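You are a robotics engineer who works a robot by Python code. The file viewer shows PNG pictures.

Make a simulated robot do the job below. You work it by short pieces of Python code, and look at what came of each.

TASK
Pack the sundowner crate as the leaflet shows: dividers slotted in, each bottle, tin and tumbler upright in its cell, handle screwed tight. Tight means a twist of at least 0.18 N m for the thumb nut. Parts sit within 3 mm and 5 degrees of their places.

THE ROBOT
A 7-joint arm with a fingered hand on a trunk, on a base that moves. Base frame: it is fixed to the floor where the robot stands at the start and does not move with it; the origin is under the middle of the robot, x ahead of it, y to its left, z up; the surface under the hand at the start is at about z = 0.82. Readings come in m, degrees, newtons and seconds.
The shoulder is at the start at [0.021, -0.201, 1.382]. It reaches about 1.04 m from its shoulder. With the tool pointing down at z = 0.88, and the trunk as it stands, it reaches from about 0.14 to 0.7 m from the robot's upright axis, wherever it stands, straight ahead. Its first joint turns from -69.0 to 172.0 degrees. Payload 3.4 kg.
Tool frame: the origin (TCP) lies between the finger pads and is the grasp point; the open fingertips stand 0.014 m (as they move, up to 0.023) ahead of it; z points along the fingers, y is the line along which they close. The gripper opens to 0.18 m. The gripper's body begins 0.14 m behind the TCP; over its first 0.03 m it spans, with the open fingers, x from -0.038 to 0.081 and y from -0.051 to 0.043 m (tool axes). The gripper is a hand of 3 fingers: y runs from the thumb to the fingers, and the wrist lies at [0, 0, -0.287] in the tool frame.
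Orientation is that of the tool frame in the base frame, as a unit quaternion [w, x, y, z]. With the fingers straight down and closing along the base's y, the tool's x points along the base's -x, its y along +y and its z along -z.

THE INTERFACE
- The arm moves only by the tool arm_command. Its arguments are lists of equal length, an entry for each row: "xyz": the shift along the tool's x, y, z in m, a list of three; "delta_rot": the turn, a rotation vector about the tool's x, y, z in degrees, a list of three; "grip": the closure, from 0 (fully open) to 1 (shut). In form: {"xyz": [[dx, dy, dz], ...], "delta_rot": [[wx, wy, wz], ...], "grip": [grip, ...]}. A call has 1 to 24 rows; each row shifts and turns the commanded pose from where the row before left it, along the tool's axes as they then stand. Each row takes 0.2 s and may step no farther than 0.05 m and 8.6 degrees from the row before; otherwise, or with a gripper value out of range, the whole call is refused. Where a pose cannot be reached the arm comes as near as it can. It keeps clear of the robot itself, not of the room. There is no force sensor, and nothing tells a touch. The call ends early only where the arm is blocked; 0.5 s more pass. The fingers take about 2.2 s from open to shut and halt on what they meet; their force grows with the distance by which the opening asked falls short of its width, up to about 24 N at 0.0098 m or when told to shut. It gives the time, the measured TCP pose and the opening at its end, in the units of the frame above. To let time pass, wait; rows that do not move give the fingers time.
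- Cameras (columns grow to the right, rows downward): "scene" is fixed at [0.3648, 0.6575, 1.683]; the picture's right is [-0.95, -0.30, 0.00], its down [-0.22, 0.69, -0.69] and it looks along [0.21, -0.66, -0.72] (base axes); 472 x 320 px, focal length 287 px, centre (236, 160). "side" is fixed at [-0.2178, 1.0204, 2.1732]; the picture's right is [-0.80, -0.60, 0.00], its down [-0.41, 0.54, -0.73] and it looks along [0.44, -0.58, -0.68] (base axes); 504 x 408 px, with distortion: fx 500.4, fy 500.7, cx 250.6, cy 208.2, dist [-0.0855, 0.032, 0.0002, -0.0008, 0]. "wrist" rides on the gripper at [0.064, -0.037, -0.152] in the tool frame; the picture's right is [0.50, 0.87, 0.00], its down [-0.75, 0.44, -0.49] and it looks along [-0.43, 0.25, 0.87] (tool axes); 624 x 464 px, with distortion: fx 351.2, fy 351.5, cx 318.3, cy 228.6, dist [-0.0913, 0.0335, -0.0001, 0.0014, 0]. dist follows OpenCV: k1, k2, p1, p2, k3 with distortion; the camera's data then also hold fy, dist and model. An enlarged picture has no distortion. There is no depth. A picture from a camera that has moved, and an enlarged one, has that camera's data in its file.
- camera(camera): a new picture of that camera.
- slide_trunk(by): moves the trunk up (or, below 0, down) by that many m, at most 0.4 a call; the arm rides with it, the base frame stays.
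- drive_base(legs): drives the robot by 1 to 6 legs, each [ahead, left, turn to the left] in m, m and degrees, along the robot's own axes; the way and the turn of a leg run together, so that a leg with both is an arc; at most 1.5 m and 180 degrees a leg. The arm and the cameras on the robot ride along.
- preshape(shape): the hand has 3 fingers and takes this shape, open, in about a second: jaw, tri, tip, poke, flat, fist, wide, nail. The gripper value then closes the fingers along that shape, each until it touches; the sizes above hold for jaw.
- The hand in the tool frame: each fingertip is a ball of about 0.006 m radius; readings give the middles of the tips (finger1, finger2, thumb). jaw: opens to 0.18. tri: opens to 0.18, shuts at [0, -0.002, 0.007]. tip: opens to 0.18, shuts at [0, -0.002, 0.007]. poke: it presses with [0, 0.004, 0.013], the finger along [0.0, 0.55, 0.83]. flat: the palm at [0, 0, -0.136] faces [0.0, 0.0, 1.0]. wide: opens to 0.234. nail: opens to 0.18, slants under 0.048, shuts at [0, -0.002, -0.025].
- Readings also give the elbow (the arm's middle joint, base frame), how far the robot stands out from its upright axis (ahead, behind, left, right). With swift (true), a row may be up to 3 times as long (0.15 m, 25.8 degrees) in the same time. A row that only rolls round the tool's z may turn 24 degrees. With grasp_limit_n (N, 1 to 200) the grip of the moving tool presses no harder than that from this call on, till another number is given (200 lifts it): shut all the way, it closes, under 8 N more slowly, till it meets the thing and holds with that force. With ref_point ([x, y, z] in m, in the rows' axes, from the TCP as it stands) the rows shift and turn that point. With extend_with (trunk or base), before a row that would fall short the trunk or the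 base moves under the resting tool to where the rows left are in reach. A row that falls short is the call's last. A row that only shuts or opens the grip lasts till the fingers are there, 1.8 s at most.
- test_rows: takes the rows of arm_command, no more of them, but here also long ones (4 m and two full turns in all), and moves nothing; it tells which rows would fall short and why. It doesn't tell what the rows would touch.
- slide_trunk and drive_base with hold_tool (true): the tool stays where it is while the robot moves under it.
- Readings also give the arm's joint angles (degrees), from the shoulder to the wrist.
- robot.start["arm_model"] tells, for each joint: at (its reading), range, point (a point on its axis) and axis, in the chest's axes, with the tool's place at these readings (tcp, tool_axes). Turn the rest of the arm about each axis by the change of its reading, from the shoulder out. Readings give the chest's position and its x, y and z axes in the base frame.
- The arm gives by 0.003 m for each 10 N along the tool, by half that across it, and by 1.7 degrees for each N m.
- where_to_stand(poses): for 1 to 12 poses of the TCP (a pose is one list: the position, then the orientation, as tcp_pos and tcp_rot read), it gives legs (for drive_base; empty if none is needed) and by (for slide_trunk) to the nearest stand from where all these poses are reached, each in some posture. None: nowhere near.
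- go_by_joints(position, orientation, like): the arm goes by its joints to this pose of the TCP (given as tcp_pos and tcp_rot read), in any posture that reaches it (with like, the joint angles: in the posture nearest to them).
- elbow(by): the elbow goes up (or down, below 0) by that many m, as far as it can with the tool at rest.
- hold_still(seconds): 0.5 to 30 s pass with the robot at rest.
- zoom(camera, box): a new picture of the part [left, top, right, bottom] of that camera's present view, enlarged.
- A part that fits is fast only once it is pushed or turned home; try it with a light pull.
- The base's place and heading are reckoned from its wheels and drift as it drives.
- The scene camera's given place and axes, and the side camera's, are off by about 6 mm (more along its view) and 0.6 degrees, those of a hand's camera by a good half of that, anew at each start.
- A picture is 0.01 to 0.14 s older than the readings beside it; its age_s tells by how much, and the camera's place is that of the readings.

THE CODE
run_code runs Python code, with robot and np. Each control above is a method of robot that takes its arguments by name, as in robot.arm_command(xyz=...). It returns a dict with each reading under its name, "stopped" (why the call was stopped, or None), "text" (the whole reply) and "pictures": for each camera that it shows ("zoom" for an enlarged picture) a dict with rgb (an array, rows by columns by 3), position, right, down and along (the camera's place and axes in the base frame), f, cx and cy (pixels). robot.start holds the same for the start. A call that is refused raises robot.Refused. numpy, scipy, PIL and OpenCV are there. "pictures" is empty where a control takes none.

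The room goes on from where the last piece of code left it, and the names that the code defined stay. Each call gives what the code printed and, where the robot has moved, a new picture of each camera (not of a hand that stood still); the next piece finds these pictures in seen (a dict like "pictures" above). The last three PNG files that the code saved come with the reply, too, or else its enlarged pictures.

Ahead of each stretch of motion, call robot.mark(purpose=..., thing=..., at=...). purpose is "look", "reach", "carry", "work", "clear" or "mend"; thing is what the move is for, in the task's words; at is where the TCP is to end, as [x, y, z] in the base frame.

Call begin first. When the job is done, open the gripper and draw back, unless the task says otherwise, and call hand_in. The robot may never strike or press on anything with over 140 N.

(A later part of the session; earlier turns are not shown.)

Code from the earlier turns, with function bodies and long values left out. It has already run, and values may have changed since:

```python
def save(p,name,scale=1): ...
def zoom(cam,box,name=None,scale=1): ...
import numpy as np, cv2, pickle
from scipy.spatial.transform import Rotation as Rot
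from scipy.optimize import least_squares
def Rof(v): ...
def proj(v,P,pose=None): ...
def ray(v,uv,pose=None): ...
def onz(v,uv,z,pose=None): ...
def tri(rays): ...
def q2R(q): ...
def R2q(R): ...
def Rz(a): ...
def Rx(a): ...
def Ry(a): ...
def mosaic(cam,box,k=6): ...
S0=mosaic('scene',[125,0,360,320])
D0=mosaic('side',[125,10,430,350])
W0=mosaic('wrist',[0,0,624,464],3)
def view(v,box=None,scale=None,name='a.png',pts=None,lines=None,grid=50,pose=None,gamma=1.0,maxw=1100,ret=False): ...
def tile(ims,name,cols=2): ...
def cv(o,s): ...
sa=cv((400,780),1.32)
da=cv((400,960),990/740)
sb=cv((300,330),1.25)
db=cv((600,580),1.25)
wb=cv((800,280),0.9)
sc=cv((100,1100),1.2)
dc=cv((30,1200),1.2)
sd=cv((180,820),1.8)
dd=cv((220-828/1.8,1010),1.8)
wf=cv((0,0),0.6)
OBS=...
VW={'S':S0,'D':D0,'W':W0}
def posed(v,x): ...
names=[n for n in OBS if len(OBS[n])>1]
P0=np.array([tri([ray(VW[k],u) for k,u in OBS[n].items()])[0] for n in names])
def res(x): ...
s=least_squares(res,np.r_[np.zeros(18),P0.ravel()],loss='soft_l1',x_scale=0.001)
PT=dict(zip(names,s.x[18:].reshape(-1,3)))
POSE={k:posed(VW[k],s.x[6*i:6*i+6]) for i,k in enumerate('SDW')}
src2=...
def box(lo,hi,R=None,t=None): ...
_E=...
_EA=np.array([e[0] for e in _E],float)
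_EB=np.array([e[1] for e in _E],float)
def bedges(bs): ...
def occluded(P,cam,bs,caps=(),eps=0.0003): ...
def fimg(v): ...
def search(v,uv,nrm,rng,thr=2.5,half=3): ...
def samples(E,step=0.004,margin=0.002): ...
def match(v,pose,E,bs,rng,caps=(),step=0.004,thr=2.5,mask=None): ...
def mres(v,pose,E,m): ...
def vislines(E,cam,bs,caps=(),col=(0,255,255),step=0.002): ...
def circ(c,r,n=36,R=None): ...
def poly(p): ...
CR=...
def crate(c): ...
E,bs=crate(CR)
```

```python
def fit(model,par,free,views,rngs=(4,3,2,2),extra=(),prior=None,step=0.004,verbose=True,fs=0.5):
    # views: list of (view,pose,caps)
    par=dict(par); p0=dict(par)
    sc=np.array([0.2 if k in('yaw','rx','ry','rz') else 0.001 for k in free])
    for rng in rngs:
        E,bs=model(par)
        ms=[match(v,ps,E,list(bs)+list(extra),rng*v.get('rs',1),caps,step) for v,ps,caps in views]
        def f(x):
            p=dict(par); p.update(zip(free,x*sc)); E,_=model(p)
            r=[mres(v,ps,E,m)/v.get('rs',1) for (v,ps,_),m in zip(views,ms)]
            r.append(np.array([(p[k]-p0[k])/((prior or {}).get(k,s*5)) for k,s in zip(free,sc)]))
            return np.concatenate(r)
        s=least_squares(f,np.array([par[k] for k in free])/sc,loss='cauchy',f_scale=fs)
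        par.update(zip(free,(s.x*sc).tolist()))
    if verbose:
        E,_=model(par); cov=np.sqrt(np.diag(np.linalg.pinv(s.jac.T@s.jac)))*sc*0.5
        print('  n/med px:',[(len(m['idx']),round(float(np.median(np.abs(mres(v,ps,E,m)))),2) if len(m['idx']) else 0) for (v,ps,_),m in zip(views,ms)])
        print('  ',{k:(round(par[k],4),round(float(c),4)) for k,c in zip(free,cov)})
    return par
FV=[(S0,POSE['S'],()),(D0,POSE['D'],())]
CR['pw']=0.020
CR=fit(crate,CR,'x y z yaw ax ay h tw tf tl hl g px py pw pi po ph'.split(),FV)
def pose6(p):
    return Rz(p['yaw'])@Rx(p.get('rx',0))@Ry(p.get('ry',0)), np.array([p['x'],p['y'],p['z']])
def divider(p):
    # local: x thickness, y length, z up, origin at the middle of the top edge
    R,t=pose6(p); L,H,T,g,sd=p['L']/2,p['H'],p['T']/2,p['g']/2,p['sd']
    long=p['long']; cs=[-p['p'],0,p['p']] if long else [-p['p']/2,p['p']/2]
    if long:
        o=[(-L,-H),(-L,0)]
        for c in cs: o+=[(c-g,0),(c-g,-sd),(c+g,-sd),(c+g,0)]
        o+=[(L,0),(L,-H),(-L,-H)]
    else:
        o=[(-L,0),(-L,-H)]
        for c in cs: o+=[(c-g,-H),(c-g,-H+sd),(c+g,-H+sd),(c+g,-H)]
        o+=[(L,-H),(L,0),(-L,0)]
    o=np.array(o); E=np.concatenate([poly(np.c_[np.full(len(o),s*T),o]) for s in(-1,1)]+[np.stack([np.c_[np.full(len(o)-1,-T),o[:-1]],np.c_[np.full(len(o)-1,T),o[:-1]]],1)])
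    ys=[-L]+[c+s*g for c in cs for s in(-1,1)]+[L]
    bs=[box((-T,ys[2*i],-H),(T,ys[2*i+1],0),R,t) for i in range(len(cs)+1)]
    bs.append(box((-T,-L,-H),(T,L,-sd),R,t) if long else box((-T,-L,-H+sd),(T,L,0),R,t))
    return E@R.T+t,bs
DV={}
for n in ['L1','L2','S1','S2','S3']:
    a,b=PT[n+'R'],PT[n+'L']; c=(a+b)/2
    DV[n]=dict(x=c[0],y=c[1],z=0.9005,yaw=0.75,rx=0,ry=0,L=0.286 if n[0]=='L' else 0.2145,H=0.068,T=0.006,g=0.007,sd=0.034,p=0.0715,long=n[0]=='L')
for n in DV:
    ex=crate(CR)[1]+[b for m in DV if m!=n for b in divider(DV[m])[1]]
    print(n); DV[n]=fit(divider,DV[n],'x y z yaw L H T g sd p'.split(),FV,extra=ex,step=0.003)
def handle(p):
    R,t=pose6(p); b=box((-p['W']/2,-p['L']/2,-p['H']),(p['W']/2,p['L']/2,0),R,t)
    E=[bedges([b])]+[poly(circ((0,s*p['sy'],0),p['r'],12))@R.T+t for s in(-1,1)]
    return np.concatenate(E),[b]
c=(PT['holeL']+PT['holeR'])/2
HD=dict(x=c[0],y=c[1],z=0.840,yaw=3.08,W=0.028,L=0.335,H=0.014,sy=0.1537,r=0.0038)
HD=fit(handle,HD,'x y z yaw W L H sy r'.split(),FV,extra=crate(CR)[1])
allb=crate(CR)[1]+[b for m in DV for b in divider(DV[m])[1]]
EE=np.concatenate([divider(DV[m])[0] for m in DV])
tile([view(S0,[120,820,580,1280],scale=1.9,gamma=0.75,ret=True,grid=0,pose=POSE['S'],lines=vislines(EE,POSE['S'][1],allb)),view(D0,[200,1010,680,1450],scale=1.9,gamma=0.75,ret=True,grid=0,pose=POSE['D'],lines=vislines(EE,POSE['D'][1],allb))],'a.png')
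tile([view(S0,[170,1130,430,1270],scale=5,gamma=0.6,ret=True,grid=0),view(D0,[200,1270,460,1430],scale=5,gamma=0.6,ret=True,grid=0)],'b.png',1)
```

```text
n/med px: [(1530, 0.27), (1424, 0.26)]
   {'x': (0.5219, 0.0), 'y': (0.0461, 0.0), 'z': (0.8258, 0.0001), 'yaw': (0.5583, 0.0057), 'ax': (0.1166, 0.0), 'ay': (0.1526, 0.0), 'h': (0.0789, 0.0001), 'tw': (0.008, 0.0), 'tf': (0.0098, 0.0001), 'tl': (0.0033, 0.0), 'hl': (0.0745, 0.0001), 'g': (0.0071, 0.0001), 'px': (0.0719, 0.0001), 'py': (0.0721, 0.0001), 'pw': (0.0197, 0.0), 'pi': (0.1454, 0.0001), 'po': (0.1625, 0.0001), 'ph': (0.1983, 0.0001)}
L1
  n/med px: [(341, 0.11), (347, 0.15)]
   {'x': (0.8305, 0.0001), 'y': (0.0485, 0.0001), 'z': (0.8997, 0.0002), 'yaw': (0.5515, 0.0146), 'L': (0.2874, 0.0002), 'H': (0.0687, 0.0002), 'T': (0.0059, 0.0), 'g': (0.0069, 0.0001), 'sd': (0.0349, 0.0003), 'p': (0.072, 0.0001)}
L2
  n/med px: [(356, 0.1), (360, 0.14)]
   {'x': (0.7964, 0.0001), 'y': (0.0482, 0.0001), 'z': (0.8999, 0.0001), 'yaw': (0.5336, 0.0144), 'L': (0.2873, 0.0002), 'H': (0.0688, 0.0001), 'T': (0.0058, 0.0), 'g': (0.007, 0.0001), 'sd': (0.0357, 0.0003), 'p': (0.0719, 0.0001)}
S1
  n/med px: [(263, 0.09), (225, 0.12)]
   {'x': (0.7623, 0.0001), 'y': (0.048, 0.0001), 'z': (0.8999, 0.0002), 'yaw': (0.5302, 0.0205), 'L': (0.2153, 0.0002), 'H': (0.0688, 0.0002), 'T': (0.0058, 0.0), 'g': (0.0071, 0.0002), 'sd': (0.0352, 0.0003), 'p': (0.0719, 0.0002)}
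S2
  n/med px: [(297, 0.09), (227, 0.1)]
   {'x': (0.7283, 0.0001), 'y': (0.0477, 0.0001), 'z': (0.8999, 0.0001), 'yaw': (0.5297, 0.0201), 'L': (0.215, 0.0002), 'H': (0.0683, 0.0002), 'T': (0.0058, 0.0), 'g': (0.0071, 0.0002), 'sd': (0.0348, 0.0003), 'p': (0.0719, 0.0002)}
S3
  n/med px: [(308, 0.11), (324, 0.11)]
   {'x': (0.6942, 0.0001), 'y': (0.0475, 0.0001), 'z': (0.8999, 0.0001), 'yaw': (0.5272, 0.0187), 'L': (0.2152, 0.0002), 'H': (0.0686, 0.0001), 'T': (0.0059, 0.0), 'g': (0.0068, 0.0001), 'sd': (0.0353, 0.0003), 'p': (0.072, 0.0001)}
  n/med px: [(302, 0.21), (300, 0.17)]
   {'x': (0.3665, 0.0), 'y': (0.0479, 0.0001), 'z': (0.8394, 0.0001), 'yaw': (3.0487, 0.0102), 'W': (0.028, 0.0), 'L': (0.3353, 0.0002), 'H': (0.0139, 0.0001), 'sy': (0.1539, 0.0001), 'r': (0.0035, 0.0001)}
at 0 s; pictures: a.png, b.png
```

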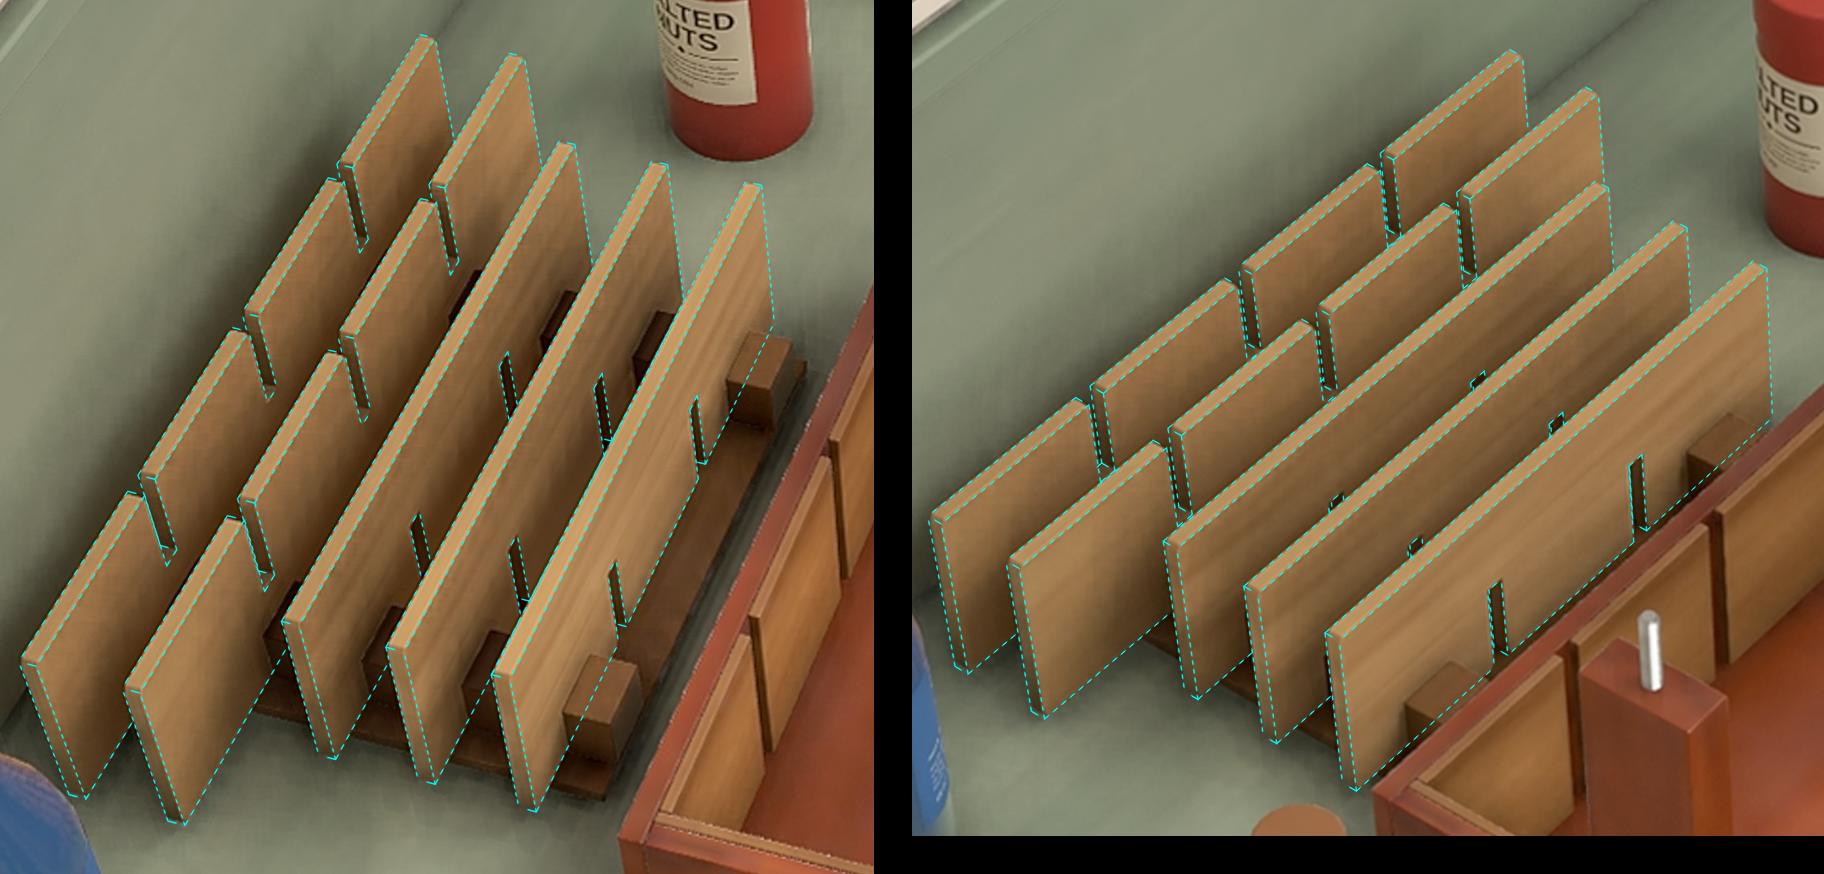

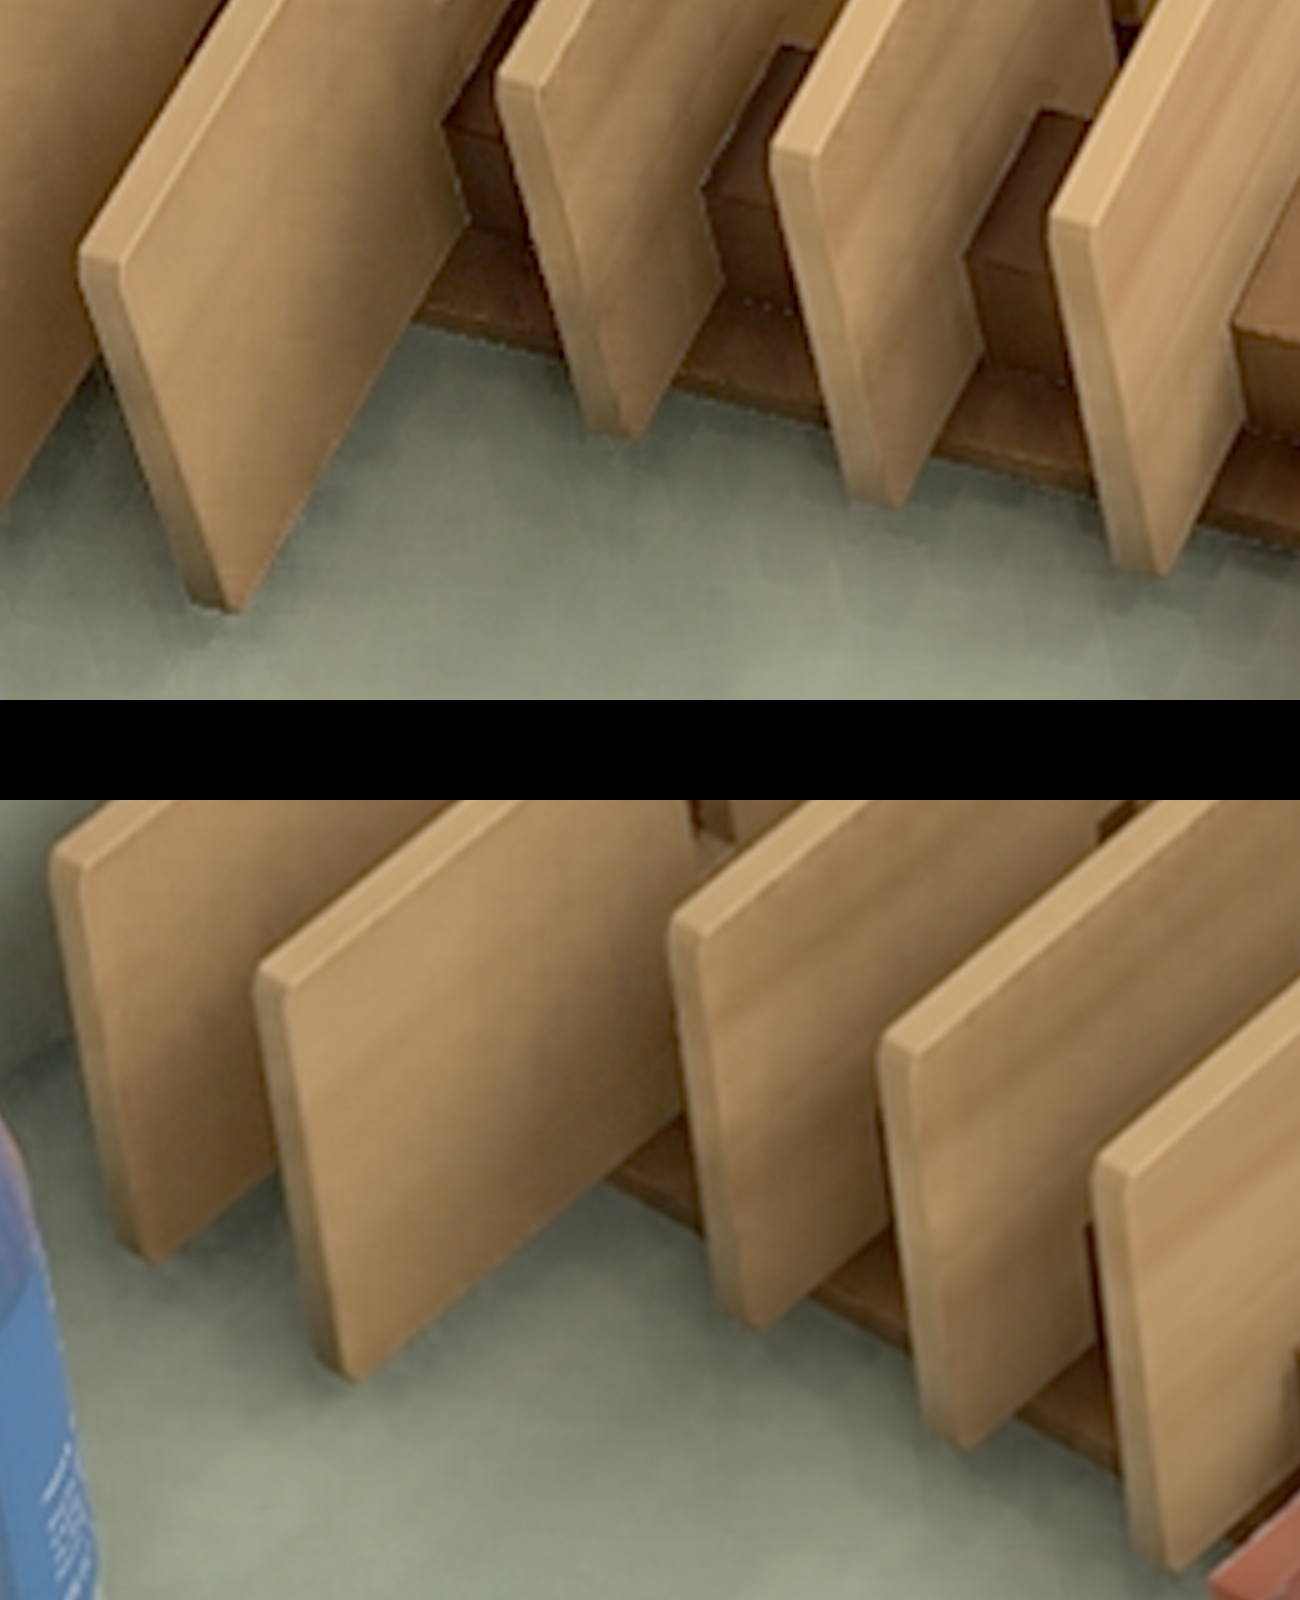

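```python
z1=zoom('side',[150,250,450,408]); z2=zoom('scene',[260,190,472,320])
def rectz(x0,x1,y0,y1,z): return [(x0,y0,z),(x1,y0,z),(x1,y1,z),(x0,y1,z),(x0,y0,z)]
view(z1,name='a.png',gamma=0.7,pose=POSE['D'],lines=[rectz(-0.257,0.257,-0.239,0.239,0.05)])
view(z2,name='b.png',gamma=0.7,pose=POSE['S'],lines=[rectz(-0.257,0.257,-0.239,0.239,0.05)])
print('table front edge',onz(S0,sc(1200-200,960),0.826,POSE['S']),onz(S0,sb(1025,640),0.826,POSE['S']))
print('table left edge',onz(D0,dc(0,628),0.826,POSE['D']),onz(D0,dc(570,1010),0.826,POSE['D']))
print('back wall foot',onz(S0,sb(70,630),0.826,POSE['S']),onz(D0,db(340,255),0.826,POSE['D']))
R0=np.diag([-1.,1,-1])
def Rd(yaw): return Rz(yaw)@R0
poses=[[0.803,-0.412,1.0]+R2q(Rd(0)),[0.803,-0.412,1.1]+R2q(Rd(0)),[0.83,0.05,0.885]+R2q(Rd(90)),[0.711,0.37,0.985]+R2q(Rd(90)),[0.711,0.37,1.1]+R2q(Rd(90)),[0.387,0.394,0.84]+R2q(Rd(90)),[0.366,0.048,0.84]+R2q(Rd(90)),[0.45,-0.06,1.2]+R2q(Rd(90)),[0.522,0.2,1.06]+R2q(Rd(90))]
print(robot.where_to_stand(poses=[[float(a) for a in p] for p in poses])['text'])
```

```text
table front edge [0.323  0.4051 0.826 ] [ 0.3303 -0.3311  0.826 ]
table left edge [0.7233 0.4542 0.826 ] [0.3825 0.4475 0.826 ]
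back wall foot [ 0.8699 -0.1736  0.826 ] [ 0.8724 -0.5569  0.826 ]
legs: [[0.225, 0.15, 0.0]]
by: 0.0
at 0 s; pictures: scene, wrist, side, a.png, b.png
```

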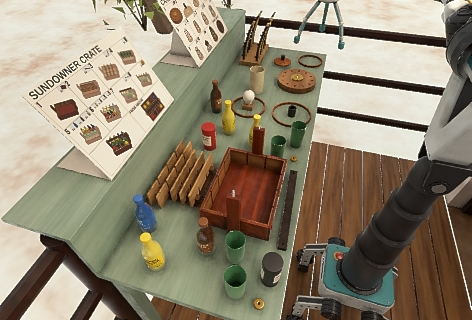

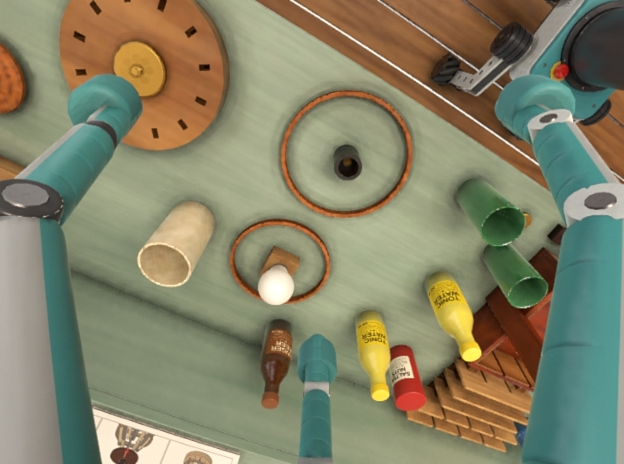

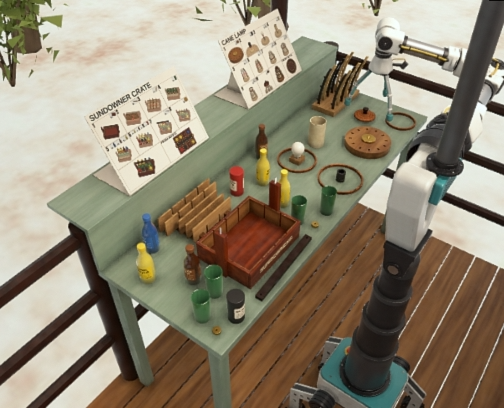

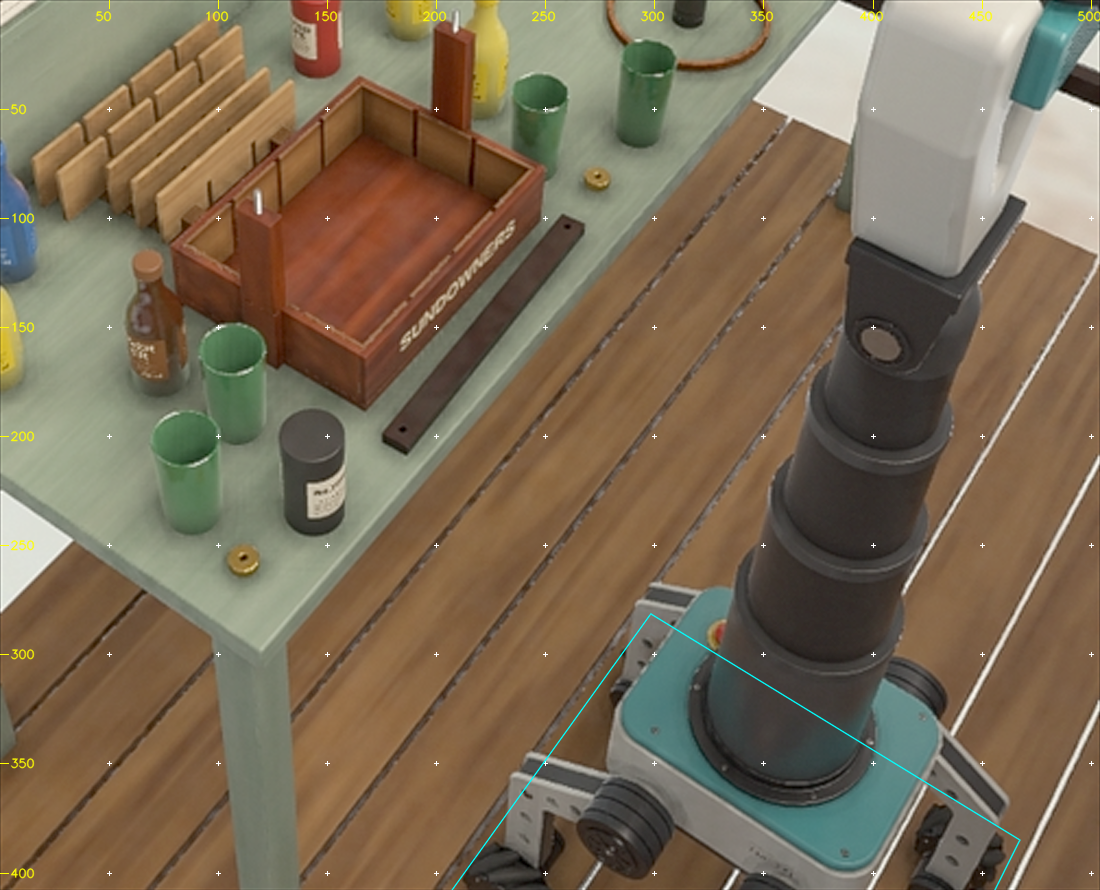

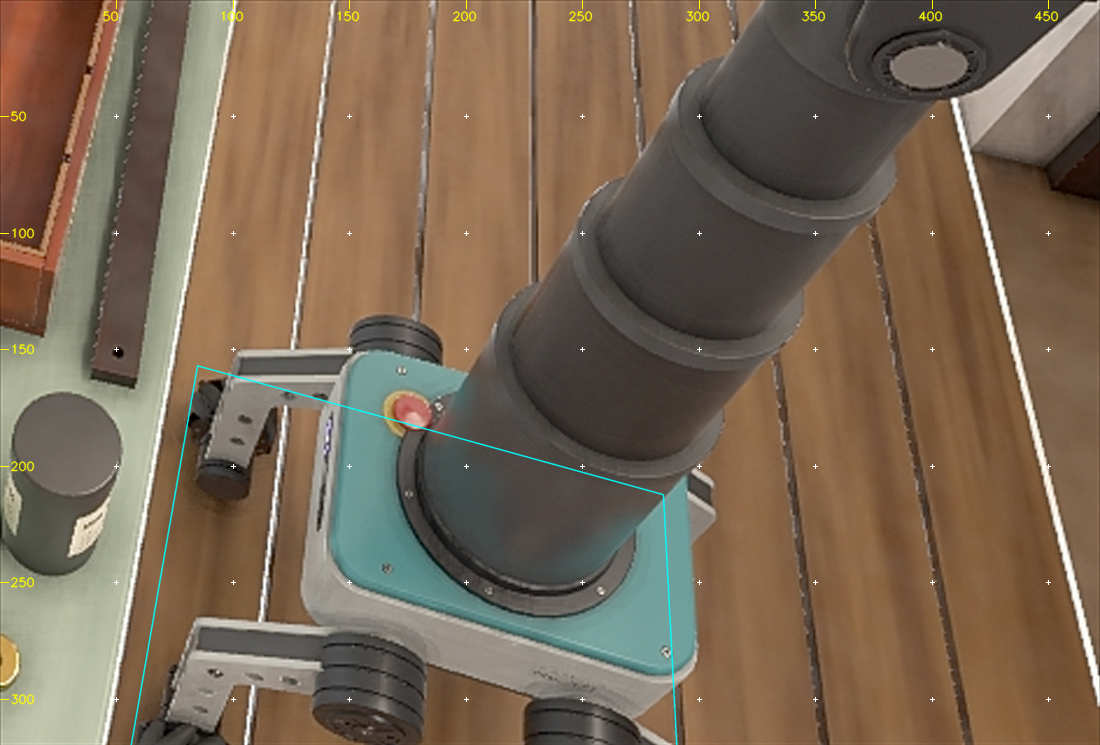

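```python
AM=robot.start['arm_model']
Q0=np.array(AM['at']); QR=np.array(AM['range']); AP=np.array(AM['point']); AX=np.array(AM['axis']); AX/=np.linalg.norm(AX,axis=1)[:,None]
TR0=np.array(AM['tool_axes']).T; U,_,Vt=np.linalg.svd(TR0); TR0=U@Vt; TP0=np.array(AM['tcp'])
def fk(q):
    R=np.eye(3); t=np.zeros(3); pts=[]; axs=[]
    for i in range(7):
        pts.append(R@AP[i]+t); axs.append(R@AX[i])
        Ri=Rot.from_rotvec(AX[i]*np.radians(q[i]-Q0[i])).as_matrix()
        t=R@(AP[i]-Ri@AP[i])+t; R=R@Ri
    return R@TP0+t,R@TR0,np.array(pts),np.array(axs)
def ik(p,R,q0,qpref=None,it=60):
    q=np.array(q0,float)
    for k in range(it):
        P,RR,pts,axs=fk(q)
        e=np.r_[p-P,0.3*Rot.from_matrix(R@RR.T).as_rotvec()]
        J=np.r_[np.cross(axs,P-pts).T,0.3*axs.T]
        Jp=J.T@np.linalg.inv(J@J.T+1e-4*np.eye(6))
        lo=np.maximum(q-QR[:,0],1); hi=np.maximum(QR[:,1]-q,1)
        g=(30/lo**2-30/hi**2); g[6]=0; g[3]=0
        dq=Jp@e; n=np.abs(dq).max()
        if n>0.3: dq*=0.3/n
        ns=(np.eye(7)-np.linalg.pinv(J)@J)@(g*1.0).clip(-0.05,0.05) if k<it-10 else 0
        q=q+np.degrees(dq+ns); q[:6]=q[:6].clip(QR[:6,0],QR[:6,1])
    return q,np.linalg.norm(e)
TG={'brA':(0.803,-0.412,0.99),'brAup':(0.76,-0.37,1.15),'L1':(0.83,0.048,0.888),'yelC':(0.711,0.37,0.99),'nutL':(0.387,0.394,0.84),'tumD':(0.46,0.377,0.92),'tumDup':(0.46,0.35,1.07),'black':(0.374,0.312,0.92),'blackup':(0.39,0.30,1.05),'handle':(0.366,0.048,0.84),'handleup':(0.42,0.048,1.05),'fR':(0.451,-0.063,1.0),'fRup':(0.451,-0.063,1.12),'tumAup':(0.4,-0.28,1.05),'studL':(0.52,0.2,1.06),'nutR':(0.388,-0.186,0.84)}
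def evalbase(bx,by,th,zc=1.382):
    Rb=Rz(th); o=np.array([bx,by,zc])+Rb@np.array([0.003,-0.0096,0]); out={}
    for n,p in TG.items():
        pl=Rb.T@(np.array(p)-o)
        q,e=ik(pl,Rd(45),[70,40,-30,90,90,-80,-60])
        m=np.minimum(q-QR[:,0],QR[:,1]-q)[:6]
        out[n]=(q,e,m.min(),m.argmin()+1,Rb@fk(q)[2][3]+o)
    return out
for b in [(0.15,0.10,0),(0.10,0.10,15),(0.06,0.09,28),(0.08,0.08,25)]:
    o=evalbase(*b); print(b,'shoulder',np.array([b[0],b[1],0])+Rz(b[2])@[0.021,-0.201,0])
    for n,(q,e,m,j,el) in o.items(): print('   %-9s e=%.4f margin %.0f (J%d)'%(n,e,m,j),np.round(q),np.round(el,2))
```

```text
(0.15, 0.1, 0) shoulder [ 0.171 -0.101  0.   ]
   brA       e=0.0000 margin 28 (J6) [  71.   48.  -71.   59.   78.  -87. -126.] [ 0.44 -0.37  1.3 ]
   brAup     e=0.0000 margin 14 (J6) [  84.   58.  -73.   82.   85. -101. -112.] [ 0.4  -0.41  1.37]
   L1        e=0.0000 margin 34 (J6) [ 68.  12. -84.  60.  71. -81. -86.] [ 0.53 -0.15  1.24]
   yelC      e=0.0000 margin 3 (J2) [ 79. -20. -92.  53.  81. -85. -62.] [0.52 0.06 1.32]
   nutL      e=0.0000 margin 6 (J2) [  56.  -17. -108.   93.   57.  -86.  -18.] [0.46 0.04 1.17]
   tumD      e=0.0000 margin 10 (J2) [  72.  -13. -104.   98.   71.  -83.  -20.] [0.52 0.02 1.26]
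   tumDup    e=0.0000 margin 13 (J2) [ 95. -10. -97. 110.  92. -81. -16.] [ 0.54 -0.    1.41]
   black     e=0.0000 margin 15 (J2) [  71.   -8. -109.  118.   66.  -85.   -5.] [ 0.53 -0.02  1.25]
   blackup   e=0.0000 margin 16 (J2) [ 94.  -7. -99. 125.  87. -80.  -3.] [ 0.55 -0.03  1.4 ]
   handle    e=0.0000 margin 5 (J4) [  38.   38. -102.  139.   31.  -94.  -32.] [ 0.37 -0.32  1.13]
   handleup  e=0.0951 margin 0 (J4) [ 85.  39. -98. 144.  78. -88. -19.] [ 0.49 -0.32  1.36]
   fR        e=0.0834 margin 0 (J4) [ 59.  61. -83. 144.  65. -94. -44.] [ 0.36 -0.42  1.28]
   fRup      e=0.0996 margin 0 (J4) [ 82.  63. -75. 144.  96. -96. -41.] [ 0.37 -0.43  1.37]
   tumAup    e=0.1144 margin 0 (J4) [ 31. 114. -54. 144.  80. -63. -84.] [ 0.12 -0.46  1.51]
   studL     e=0.0000 margin 19 (J4) [ 93.  14. -99. 125.  88. -81. -24.] [ 0.55 -0.16  1.4 ]
   nutR      e=0.0000 margin 2 (J4) [  6.  75. -63. 142.  34. -72. -65.] [ 0.2  -0.47  1.26]
(0.1, 0.1, 15) shoulder [ 0.1723 -0.0887  0.    ]
   brA       e=0.0000 margin 28 (J6) [  62.   62.  -61.   57.   77.  -87. -143.] [ 0.44 -0.36  1.3 ]
   brAup     e=0.0000 margin 12 (J6) [  73.   73.  -60.   80.   83. -103. -129.] [ 0.4  -0.4   1.36]
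   L1        e=0.0000 margin 34 (J6) [  65.   27.  -76.   62.   70.  -81. -101.] [ 0.53 -0.15  1.24]
   yelC      e=0.0000 margin 21 (J2) [ 80.  -2. -90.  57.  82. -84. -75.] [0.52 0.05 1.32]
   nutL      e=0.0000 margin 20 (J2) [  60.   -3. -103.   96.   59.  -83.  -31.] [0.48 0.04 1.19]
   tumD      e=0.0000 margin 25 (J2) [  73.    2. -101.  100.   71.  -82.  -34.] [0.52 0.02 1.27]
   tumDup    e=0.0000 margin 30 (J2) [ 94.   7. -97. 112.  91. -82. -30.] [ 0.55 -0.    1.41]
   black     e=0.0000 margin 24 (J4) [  73.    8. -106.  120.   66.  -83.  -19.] [ 0.53 -0.02  1.26]
   blackup   e=0.0000 margin 17 (J4) [  93.   10. -100.  127.   86.  -81.  -18.] [ 0.55 -0.03  1.4 ]
   handle    e=0.0000 margin 3 (J4) [ 35.  50. -94. 141.  32. -89. -43.] [ 0.39 -0.32  1.16]
   handleup  e=0.1028 margin 0 (J4) [ 73.  57. -86. 144.  77. -94. -36.] [ 0.47 -0.32  1.32]
   fR        e=0.0909 margin 0 (J4) [ 41.  77. -64. 144.  66. -89. -60.] [ 0.35 -0.42  1.31]
   fRup      e=0.1022 margin 0 (J4) [ 61.  79. -53. 144.  96. -98. -58.] [ 0.36 -0.43  1.36]
   tumAup    e=0.1064 margin 0 (J4) [  41.  127.  -72.  144.   81.  -55. -101.] [ 0.13 -0.44  1.55]
   studL     e=0.0000 margin 18 (J4) [ 91.  31. -97. 126.  87. -84. -40.] [ 0.55 -0.17  1.39]
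   nutR      e=0.0000 margin 3 (J4) [ -3.  89. -62. 141.  31. -56. -64.] [ 0.28 -0.46  1.35]
(0.06, 0.09, 28) shoulder [ 0.1729 -0.0776  0.    ]
   brA       e=0.0000 margin 30 (J6) [  47.   74.  -47.   55.   80.  -85. -158.] [ 0.44 -0.35  1.31]
   brAup     e=0.0000 margin 15 (J6) [  51.   87.  -40.   79.   86. -100. -144.] [ 0.4  -0.39  1.38]
   L1        e=0.0000 margin 34 (J6) [  61.   40.  -69.   63.   70.  -81. -115.] [ 0.53 -0.15  1.24]
   yelC      e=0.0000 margin 30 (J6) [ 79.  13. -87.  61.  81. -85. -87.] [0.53 0.05 1.31]
   nutL      e=0.0000 margin 33 (J2) [ 61.  10. -99.  99.  60. -81. -42.] [0.49 0.05 1.2 ]
   tumD      e=0.0000 margin 33 (J6) [ 73.  17. -97. 103.  71. -82. -47.] [0.53 0.02 1.27]
   tumDup    e=0.0000 margin 30 (J4) [ 93.  22. -97. 114.  90. -83. -43.] [ 0.55 -0.    1.4 ]
   black     e=0.0000 margin 22 (J4) [  72.   22. -102.  122.   66.  -83.  -32.] [ 0.53 -0.01  1.26]
   blackup   e=0.0000 margin 15 (J4) [ 91.  25. -99. 129.  85. -83. -30.] [ 0.56 -0.03  1.38]
   handle    e=0.0000 margin 2 (J4) [ 25.  59. -82. 142.  32. -85. -53.] [ 0.41 -0.31  1.18]
   handleup  e=0.1115 margin 0 (J4) [ 59.  71. -70. 144.  77. -95. -51.] [ 0.46 -0.33  1.32]
   fR        e=0.1044 margin 0 (J4) [ 16.  96. -45. 144.  66. -73. -70.] [ 0.37 -0.41  1.41]
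   fRup      e=0.1210 margin 0 (J4) [ 30. 105. -29. 144.  98. -79. -76.] [ 0.33 -0.42  1.47]
   tumAup    e=0.0976 margin 0 (J4) [  40.  139.  -82.  144.   82.  -46. -115.] [ 0.15 -0.4   1.59]
   studL     e=0.0000 margin 16 (J4) [ 86.  46. -91. 128.  85. -88. -53.] [ 0.55 -0.17  1.36]
   nutR      e=0.0000 margin 5 (J4) [  1.  98. -76. 139.  22. -42. -60.] [ 0.36 -0.42  1.41]
(0.08, 0.08, 25) shoulder [ 0.184  -0.0933  0.    ]
   brA       e=0.0000 margin 30 (J6) [  47.   74.  -49.   62.   81.  -85. -150.] [ 0.44 -0.38  1.31]
   brAup     e=0.0000 margin 14 (J6) [  55.   85.  -43.   84.   86. -101. -137.] [ 0.4  -0.41  1.37]
   L1        e=0.0000 margin 34 (J6) [  62.   38.  -72.   66.   70.  -81. -109.] [ 0.54 -0.16  1.24]
   yelC      e=0.0000 margin 30 (J6) [ 80.   8. -89.  60.  81. -85. -83.] [0.54 0.05 1.32]
   nutL      e=0.0000 margin 28 (J2) [  61.    5. -100.   97.   60.  -82.  -38.] [0.49 0.05 1.19]
   tumD      e=0.0000 margin 34 (J6) [ 73.  11. -99. 101.  72. -81. -43.] [0.53 0.02 1.27]
   tumDup    e=0.0000 margin 31 (J4) [ 93.  16. -97. 113.  91. -83. -39.] [ 0.56 -0.    1.4 ]
   black     e=0.0000 margin 24 (J4) [  73.   16. -104.  120.   66.  -83.  -27.] [ 0.54 -0.01  1.26]
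   blackup   e=0.0000 margin 16 (J4) [ 92.  19. -99. 128.  86. -82. -26.] [ 0.56 -0.02  1.39]
   handle    e=0.0000 margin 3 (J4) [ 30.  55. -88. 141.  32. -87. -48.] [ 0.42 -0.31  1.17]
   handleup  e=0.1143 margin 0 (J4) [ 65.  65. -77. 144.  77. -95. -44.] [ 0.49 -0.32  1.31]
   fR        e=0.1154 margin 0 (J4) [ 22.  88. -48. 144.  65. -81. -66.] [ 0.38 -0.43  1.36]
   fRup      e=0.1258 margin 0 (J4) [ 36.  93. -30. 144.  97. -89. -67.] [ 0.36 -0.43  1.41]
   tumAup    e=0.1358 margin 0 (J4) [  41.  138.  -80.  144.   80.  -47. -110.] [ 0.15 -0.42  1.59]
   studL     e=0.0000 margin 16 (J4) [ 88.  40. -94. 128.  86. -86. -48.] [ 0.56 -0.17  1.37]
   nutR      e=0.0000 margin 3 (J4) [ -1.  95. -72. 141.  23. -48. -59.] [ 0.36 -0.44  1.39]
at 0 s; pictures: none, as the robot has not moved
```

```python
S1m=mosaic('scene',[10,120,190,300],4); D1m=mosaic('side',[40,110,230,310],4)
view(S1m,name='a.png',gamma=0.8,scale=1.4); view(D1m,name='b.png',gamma=0.8,scale=1.3)
```

```text
at 0 s; pictures: a.png, b.png
```

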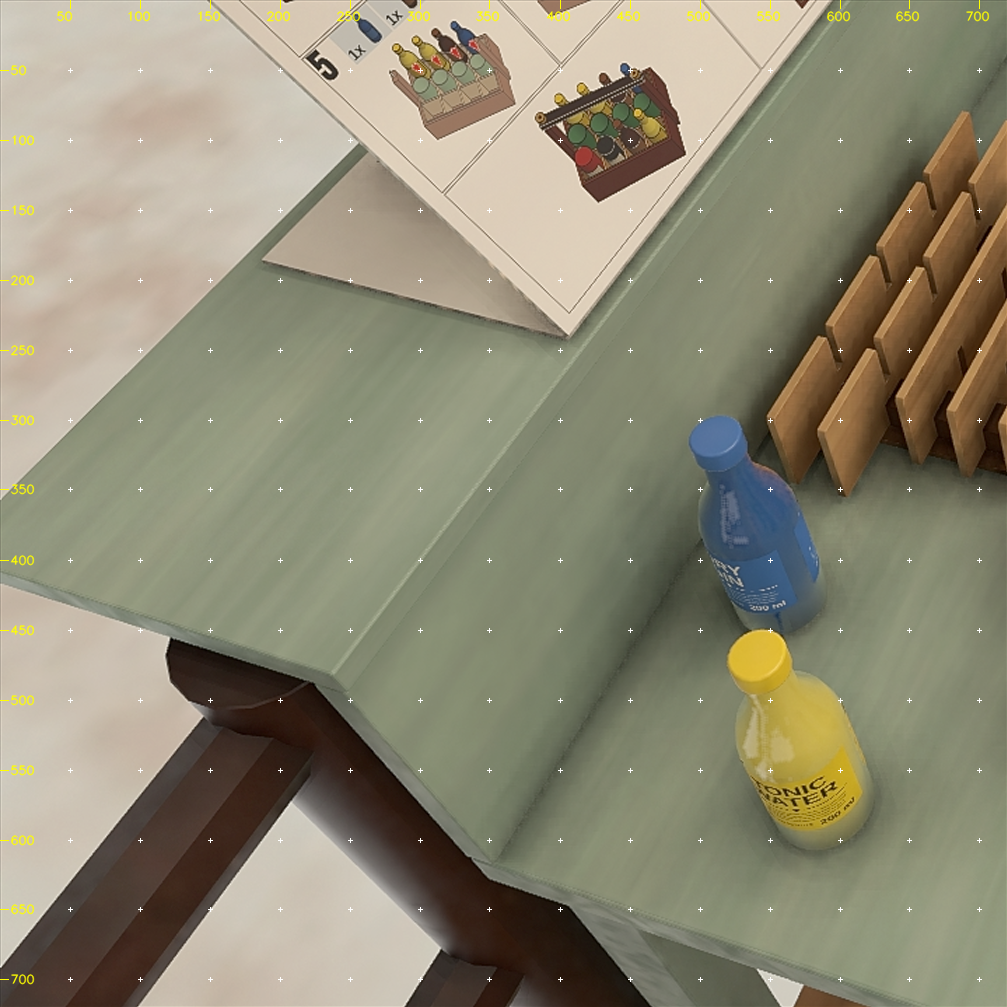

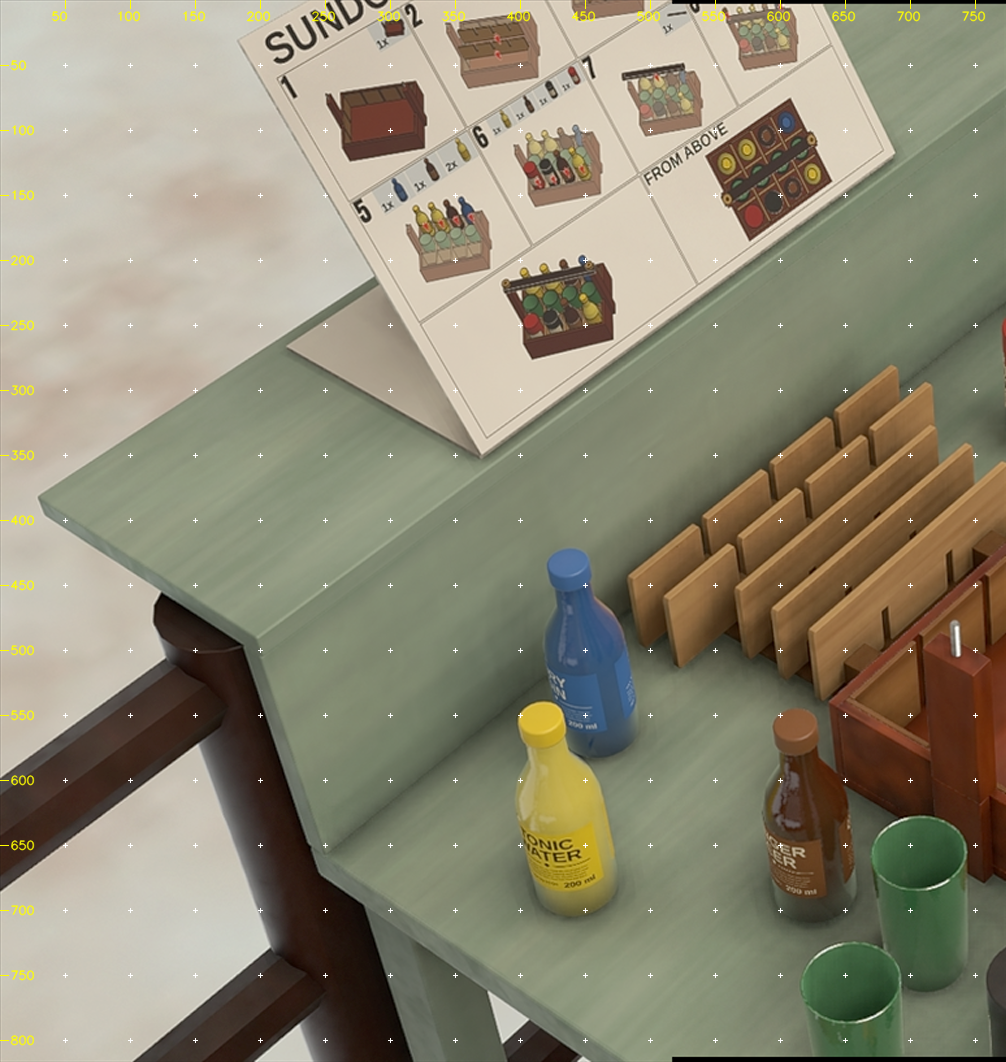

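```python
def T2(a,b): return tri([ray(S1m,(a[0]/1.4,a[1]/1.4),POSE['S']),ray(D1m,(b[0]/1.3,b[1]/1.3),POSE['D'])])
print('shelf corner',T2((333,675),(258,639)))
print('wall foot',T2((494,863),(330,853)))
print('leaflet bl',T2((568,335),(482,455)))
print('leaflet back',T2((262,261),(287,346)))
PT['blue'],e=T2((716,437),(568,562)); print('blue',PT['blue'],e)
print('leaflet br',onz(D1m,(895/1.3,153/1.3),1.05,POSE['D']))
# bodies of revolution
def rev(prof,rings,p,cam):
    R,t=pose6(dict(yaw=0,**{k:v for k,v in p.items() if k!='yaw'}))
    c=(cam-t)@R; E=[]
    for (r0,z0),(r1,z1) in prof:
        k=(r1-r0)/(z1-z0); rr=r0+k*(c[2]-z0); d=np.hypot(c[0],c[1]); a0=np.arctan2(c[1],c[0])
        if abs(rr/d)>=1: da=0.01
        else: da=np.arccos(rr/d)
        for s in(-1,1):
            u=np.array([np.cos(a0+s*da),np.sin(a0+s*da)]); E.append([[*(u*r0),z0],[*(u*r1),z1]])
    E=list(np.array(E)) if E else []
    for r,z,part in rings:
        a0=np.arctan2(c[1],c[0])
        a=np.linspace(0,2*np.pi,41) if part=='all' else a0+np.linspace(-1.3,1.3,17)+(np.pi if part=='far' else 0)
        E+=list(poly(np.c_[r*np.cos(a),r*np.sin(a),0*a+z]))
    return np.array(E)@R.T+t
def m_tum(p,cam): return rev([((p['rb'],-p['H']+0.004),(p['r'],-0.002))],[(p['r'],0,'far'),(p['r']-0.001,0,'near'),(p['rb'],-p['H'],'near')],p,cam)
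def m_tin(p,cam): return rev([((p['rb'],-p['H']+0.004),(p['rb'],-p['hc']-0.002)),((p['r'],-p['hc']+0.002),(p['r'],-0.002))],[(p['r']-0.0005,-0.0005,'far'),(p['rb'],-p['H']+0.0005,'near'),(p['r'],-p['hc'],'near')],p,cam)
def m_bot(p,cam): return rev([((p['rb'],-p['H']+0.008),(p['rb'],-0.08)),((p['r'],-p['hc']+0.001),(p['r'],-0.002))],[(p['r']-0.0005,-0.0005,'far'),(p['r'],-p['hc'],'near'),(p['rb']-0.001,-p['H']+0.001,'near')],p,cam)
def m_nut(p,cam): return rev([((p['r'],-p['H']+0.001),(p['r'],-0.002))],[(p['r']-0.0003,-0.0003,'far'),(p['r'],-p['H']+0.0005,'near'),(p['rh'],0,'all')],p,cam)
def fitr(model,par,free,views,rngs=(4,3,2,2),extra=(),prior=None,step=0.003,verbose=True,fs=0.5):
    par=dict(par); p0=dict(par)
    sc=np.array([0.5 if k in('yaw','rx','ry') else 0.001 for k in free])
    for rng in rngs:
        ms=[match(v,ps,model(par,ps[1]),list(extra),rng*v.get('rs',1),caps,step) for v,ps,caps in views]
        def f(x):
            p=dict(par); p.update(zip(free,x*sc))
            r=[mres(v,ps,model(p,ps[1]),m)/v.get('rs',1) for (v,ps,_),m in zip(views,ms)]
            r.append(np.array([(p[k]-p0[k])/((prior or {}).get(k,s*5)) for k,s in zip(free,sc)]))
            return np.concatenate(r)
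        s=least_squares(f,np.array([par[k] for k in free])/sc,loss='cauchy',f_scale=fs)
        par.update(zip(free,(s.x*sc).tolist()))
    if verbose:
        print('  ',[(len(m['idx']),round(float(np.median(np.abs(mres(v,ps,model(par,ps[1]),m)))),2) if len(m['idx']) else 0) for (v,ps,_),m in zip(views,ms)],{k:round(par[k],4) for k in free})
    return par
OB={}; MOD={}
for n in ['tumA','tumB','tumC','tumD']: OB[n]=dict(r=0.0295,rb=0.026,H=0.106); MOD[n]=m_tum
for n in ['red','black']: OB[n]=dict(r=0.029,rb=0.028,H=0.109,hc=0.018); MOD[n]=m_tin
for n in ['yelA','yelB','yelC','brA','brB','blue']: OB[n]=dict(r=0.0135,rb=0.027,H=0.163,hc=0.015); MOD[n]=m_bot
for n in ['nutL','nutR']: OB[n]=dict(r=0.014,H=0.014,rh=0.004); MOD[n]=m_nut
S0b=mosaic('scene',[110,170,200,300])
ims=[]
for n in OB:
    OB[n].update(zip('xyz',PT[n].tolist())); print(n)
    vs=[(S0b if n in('blue','yelC') else S0,POSE['S'],()),FV[1]]
    OB[n]=fitr(MOD[n],OB[n],list(OB[n]),vs,extra=allb)
    if n in('tumD','black','yelC','nutL'):
        for v,ps,_ in vs:
            u=proj(v,np.array([OB[n][k] for k in 'xyz'])-[0,0,OB[n]['H']/2],ps)[0]; h=35 if n=='nutL' else 150
            ims.append(view(v,[u[0]-h,u[1]-h,u[0]+h,u[1]+h],scale=230/h,pose=ps,lines=list(MOD[n](OB[n],ps[1])),grid=0,ret=True))
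tile(ims,'a.png',4)
```

```text
shelf corner (array([0.8638, 0.4526, 1.0328]), [0.0005904187444290026, 0.0005904187444291646])
wall foot (array([0.8621, 0.453 , 0.8307]), [0.0017177604391051685, 0.0017177604391050267])
leaflet bl (array([0.8786, 0.2542, 1.0332]), [0.00018325359980866032, 0.00018325359980852197])
leaflet back (array([1.039 , 0.2753, 1.0607]), [0.0005423936569061507, 0.0005423936569059939])
blue [0.7951 0.266  0.9931] [0.00039136890401772, 0.00039136890401764065]
leaflet br [ 0.8671 -0.1508  1.05  ]
tumA
   [(114, 0.35), (113, 0.33)] {'r': 0.0286, 'rb': 0.0248, 'H': 0.1075, 'x': 0.3954, 'y': -0.2839, 'z': 0.9323}
tumB
   [(87, 0.29), (97, 0.24)] {'r': 0.0286, 'rb': 0.0247, 'H': 0.1073, 'x': 0.4569, 'y': -0.171, 'z': 0.932}
tumC
   [(111, 0.22), (107, 0.22)] {'r': 0.0293, 'rb': 0.0266, 'H': 0.1049, 'x': 0.4909, 'y': 0.2787, 'z': 0.9332}
tumD
   [(109, 0.23), (105, 0.22)] {'r': 0.0293, 'rb': 0.0266, 'H': 0.1051, 'x': 0.4599, 'y': 0.3769, 'z': 0.9327}
red
   [(98, 0.24), (98, 0.27)] {'r': 0.0281, 'rb': 0.0272, 'H': 0.1126, 'hc': 0.022, 'x': 0.7454, 'y': -0.165, 'z': 0.9359}
black
   [(99, 0.42), (102, 0.36)] {'r': 0.0282, 'rb': 0.0273, 'H': 0.1122, 'hc': 0.0215, 'x': 0.3744, 'y': 0.3117, 'z': 0.9371}
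yelA
   [(97, 0.24), (101, 0.21)] {'r': 0.0137, 'rb': 0.027, 'H': 0.1638, 'hc': 0.0143, 'x': 0.6966, 'y': -0.2753, 'z': 0.9906}
yelB
   [(68, 0.33), (71, 0.18)] {'r': 0.0136, 'rb': 0.0269, 'H': 0.164, 'hc': 0.0145, 'x': 0.5576, 'y': -0.2171, 'z': 0.9904}
yelC
   [(102, 0.29), (101, 0.22)] {'r': 0.0138, 'rb': 0.0272, 'H': 0.1633, 'hc': 0.0139, 'x': 0.7128, 'y': 0.3705, 'z': 0.9895}
brA
   [(101, 0.18), (92, 0.14)] {'r': 0.0133, 'rb': 0.027, 'H': 0.1648, 'hc': 0.0137, 'x': 0.8041, 'y': -0.4131, 'z': 0.99}
brB
   [(104, 0.28), (98, 0.35)] {'r': 0.0137, 'rb': 0.0271, 'H': 0.1642, 'hc': 0.0142, 'x': 0.5838, 'y': 0.281, 'z': 0.9903}
blue
   [(97, 0.31), (94, 0.31)] {'r': 0.0136, 'rb': 0.0273, 'H': 0.1638, 'hc': 0.0139, 'x': 0.7983, 'y': 0.2638, 'z': 0.9899}
nutL
   [(69, 0.36), (75, 0.29)] {'r': 0.0138, 'H': 0.0143, 'rh': 0.0034, 'x': 0.3874, 'y': 0.3938, 'z': 0.8389}
nutR
   [(76, 0.23), (75, 0.15)] {'r': 0.0138, 'H': 0.0155, 'rh': 0.0031, 'x': 0.3882, 'y': -0.1864, 'z': 0.8396}
at 0 s; pictures: a.png
```

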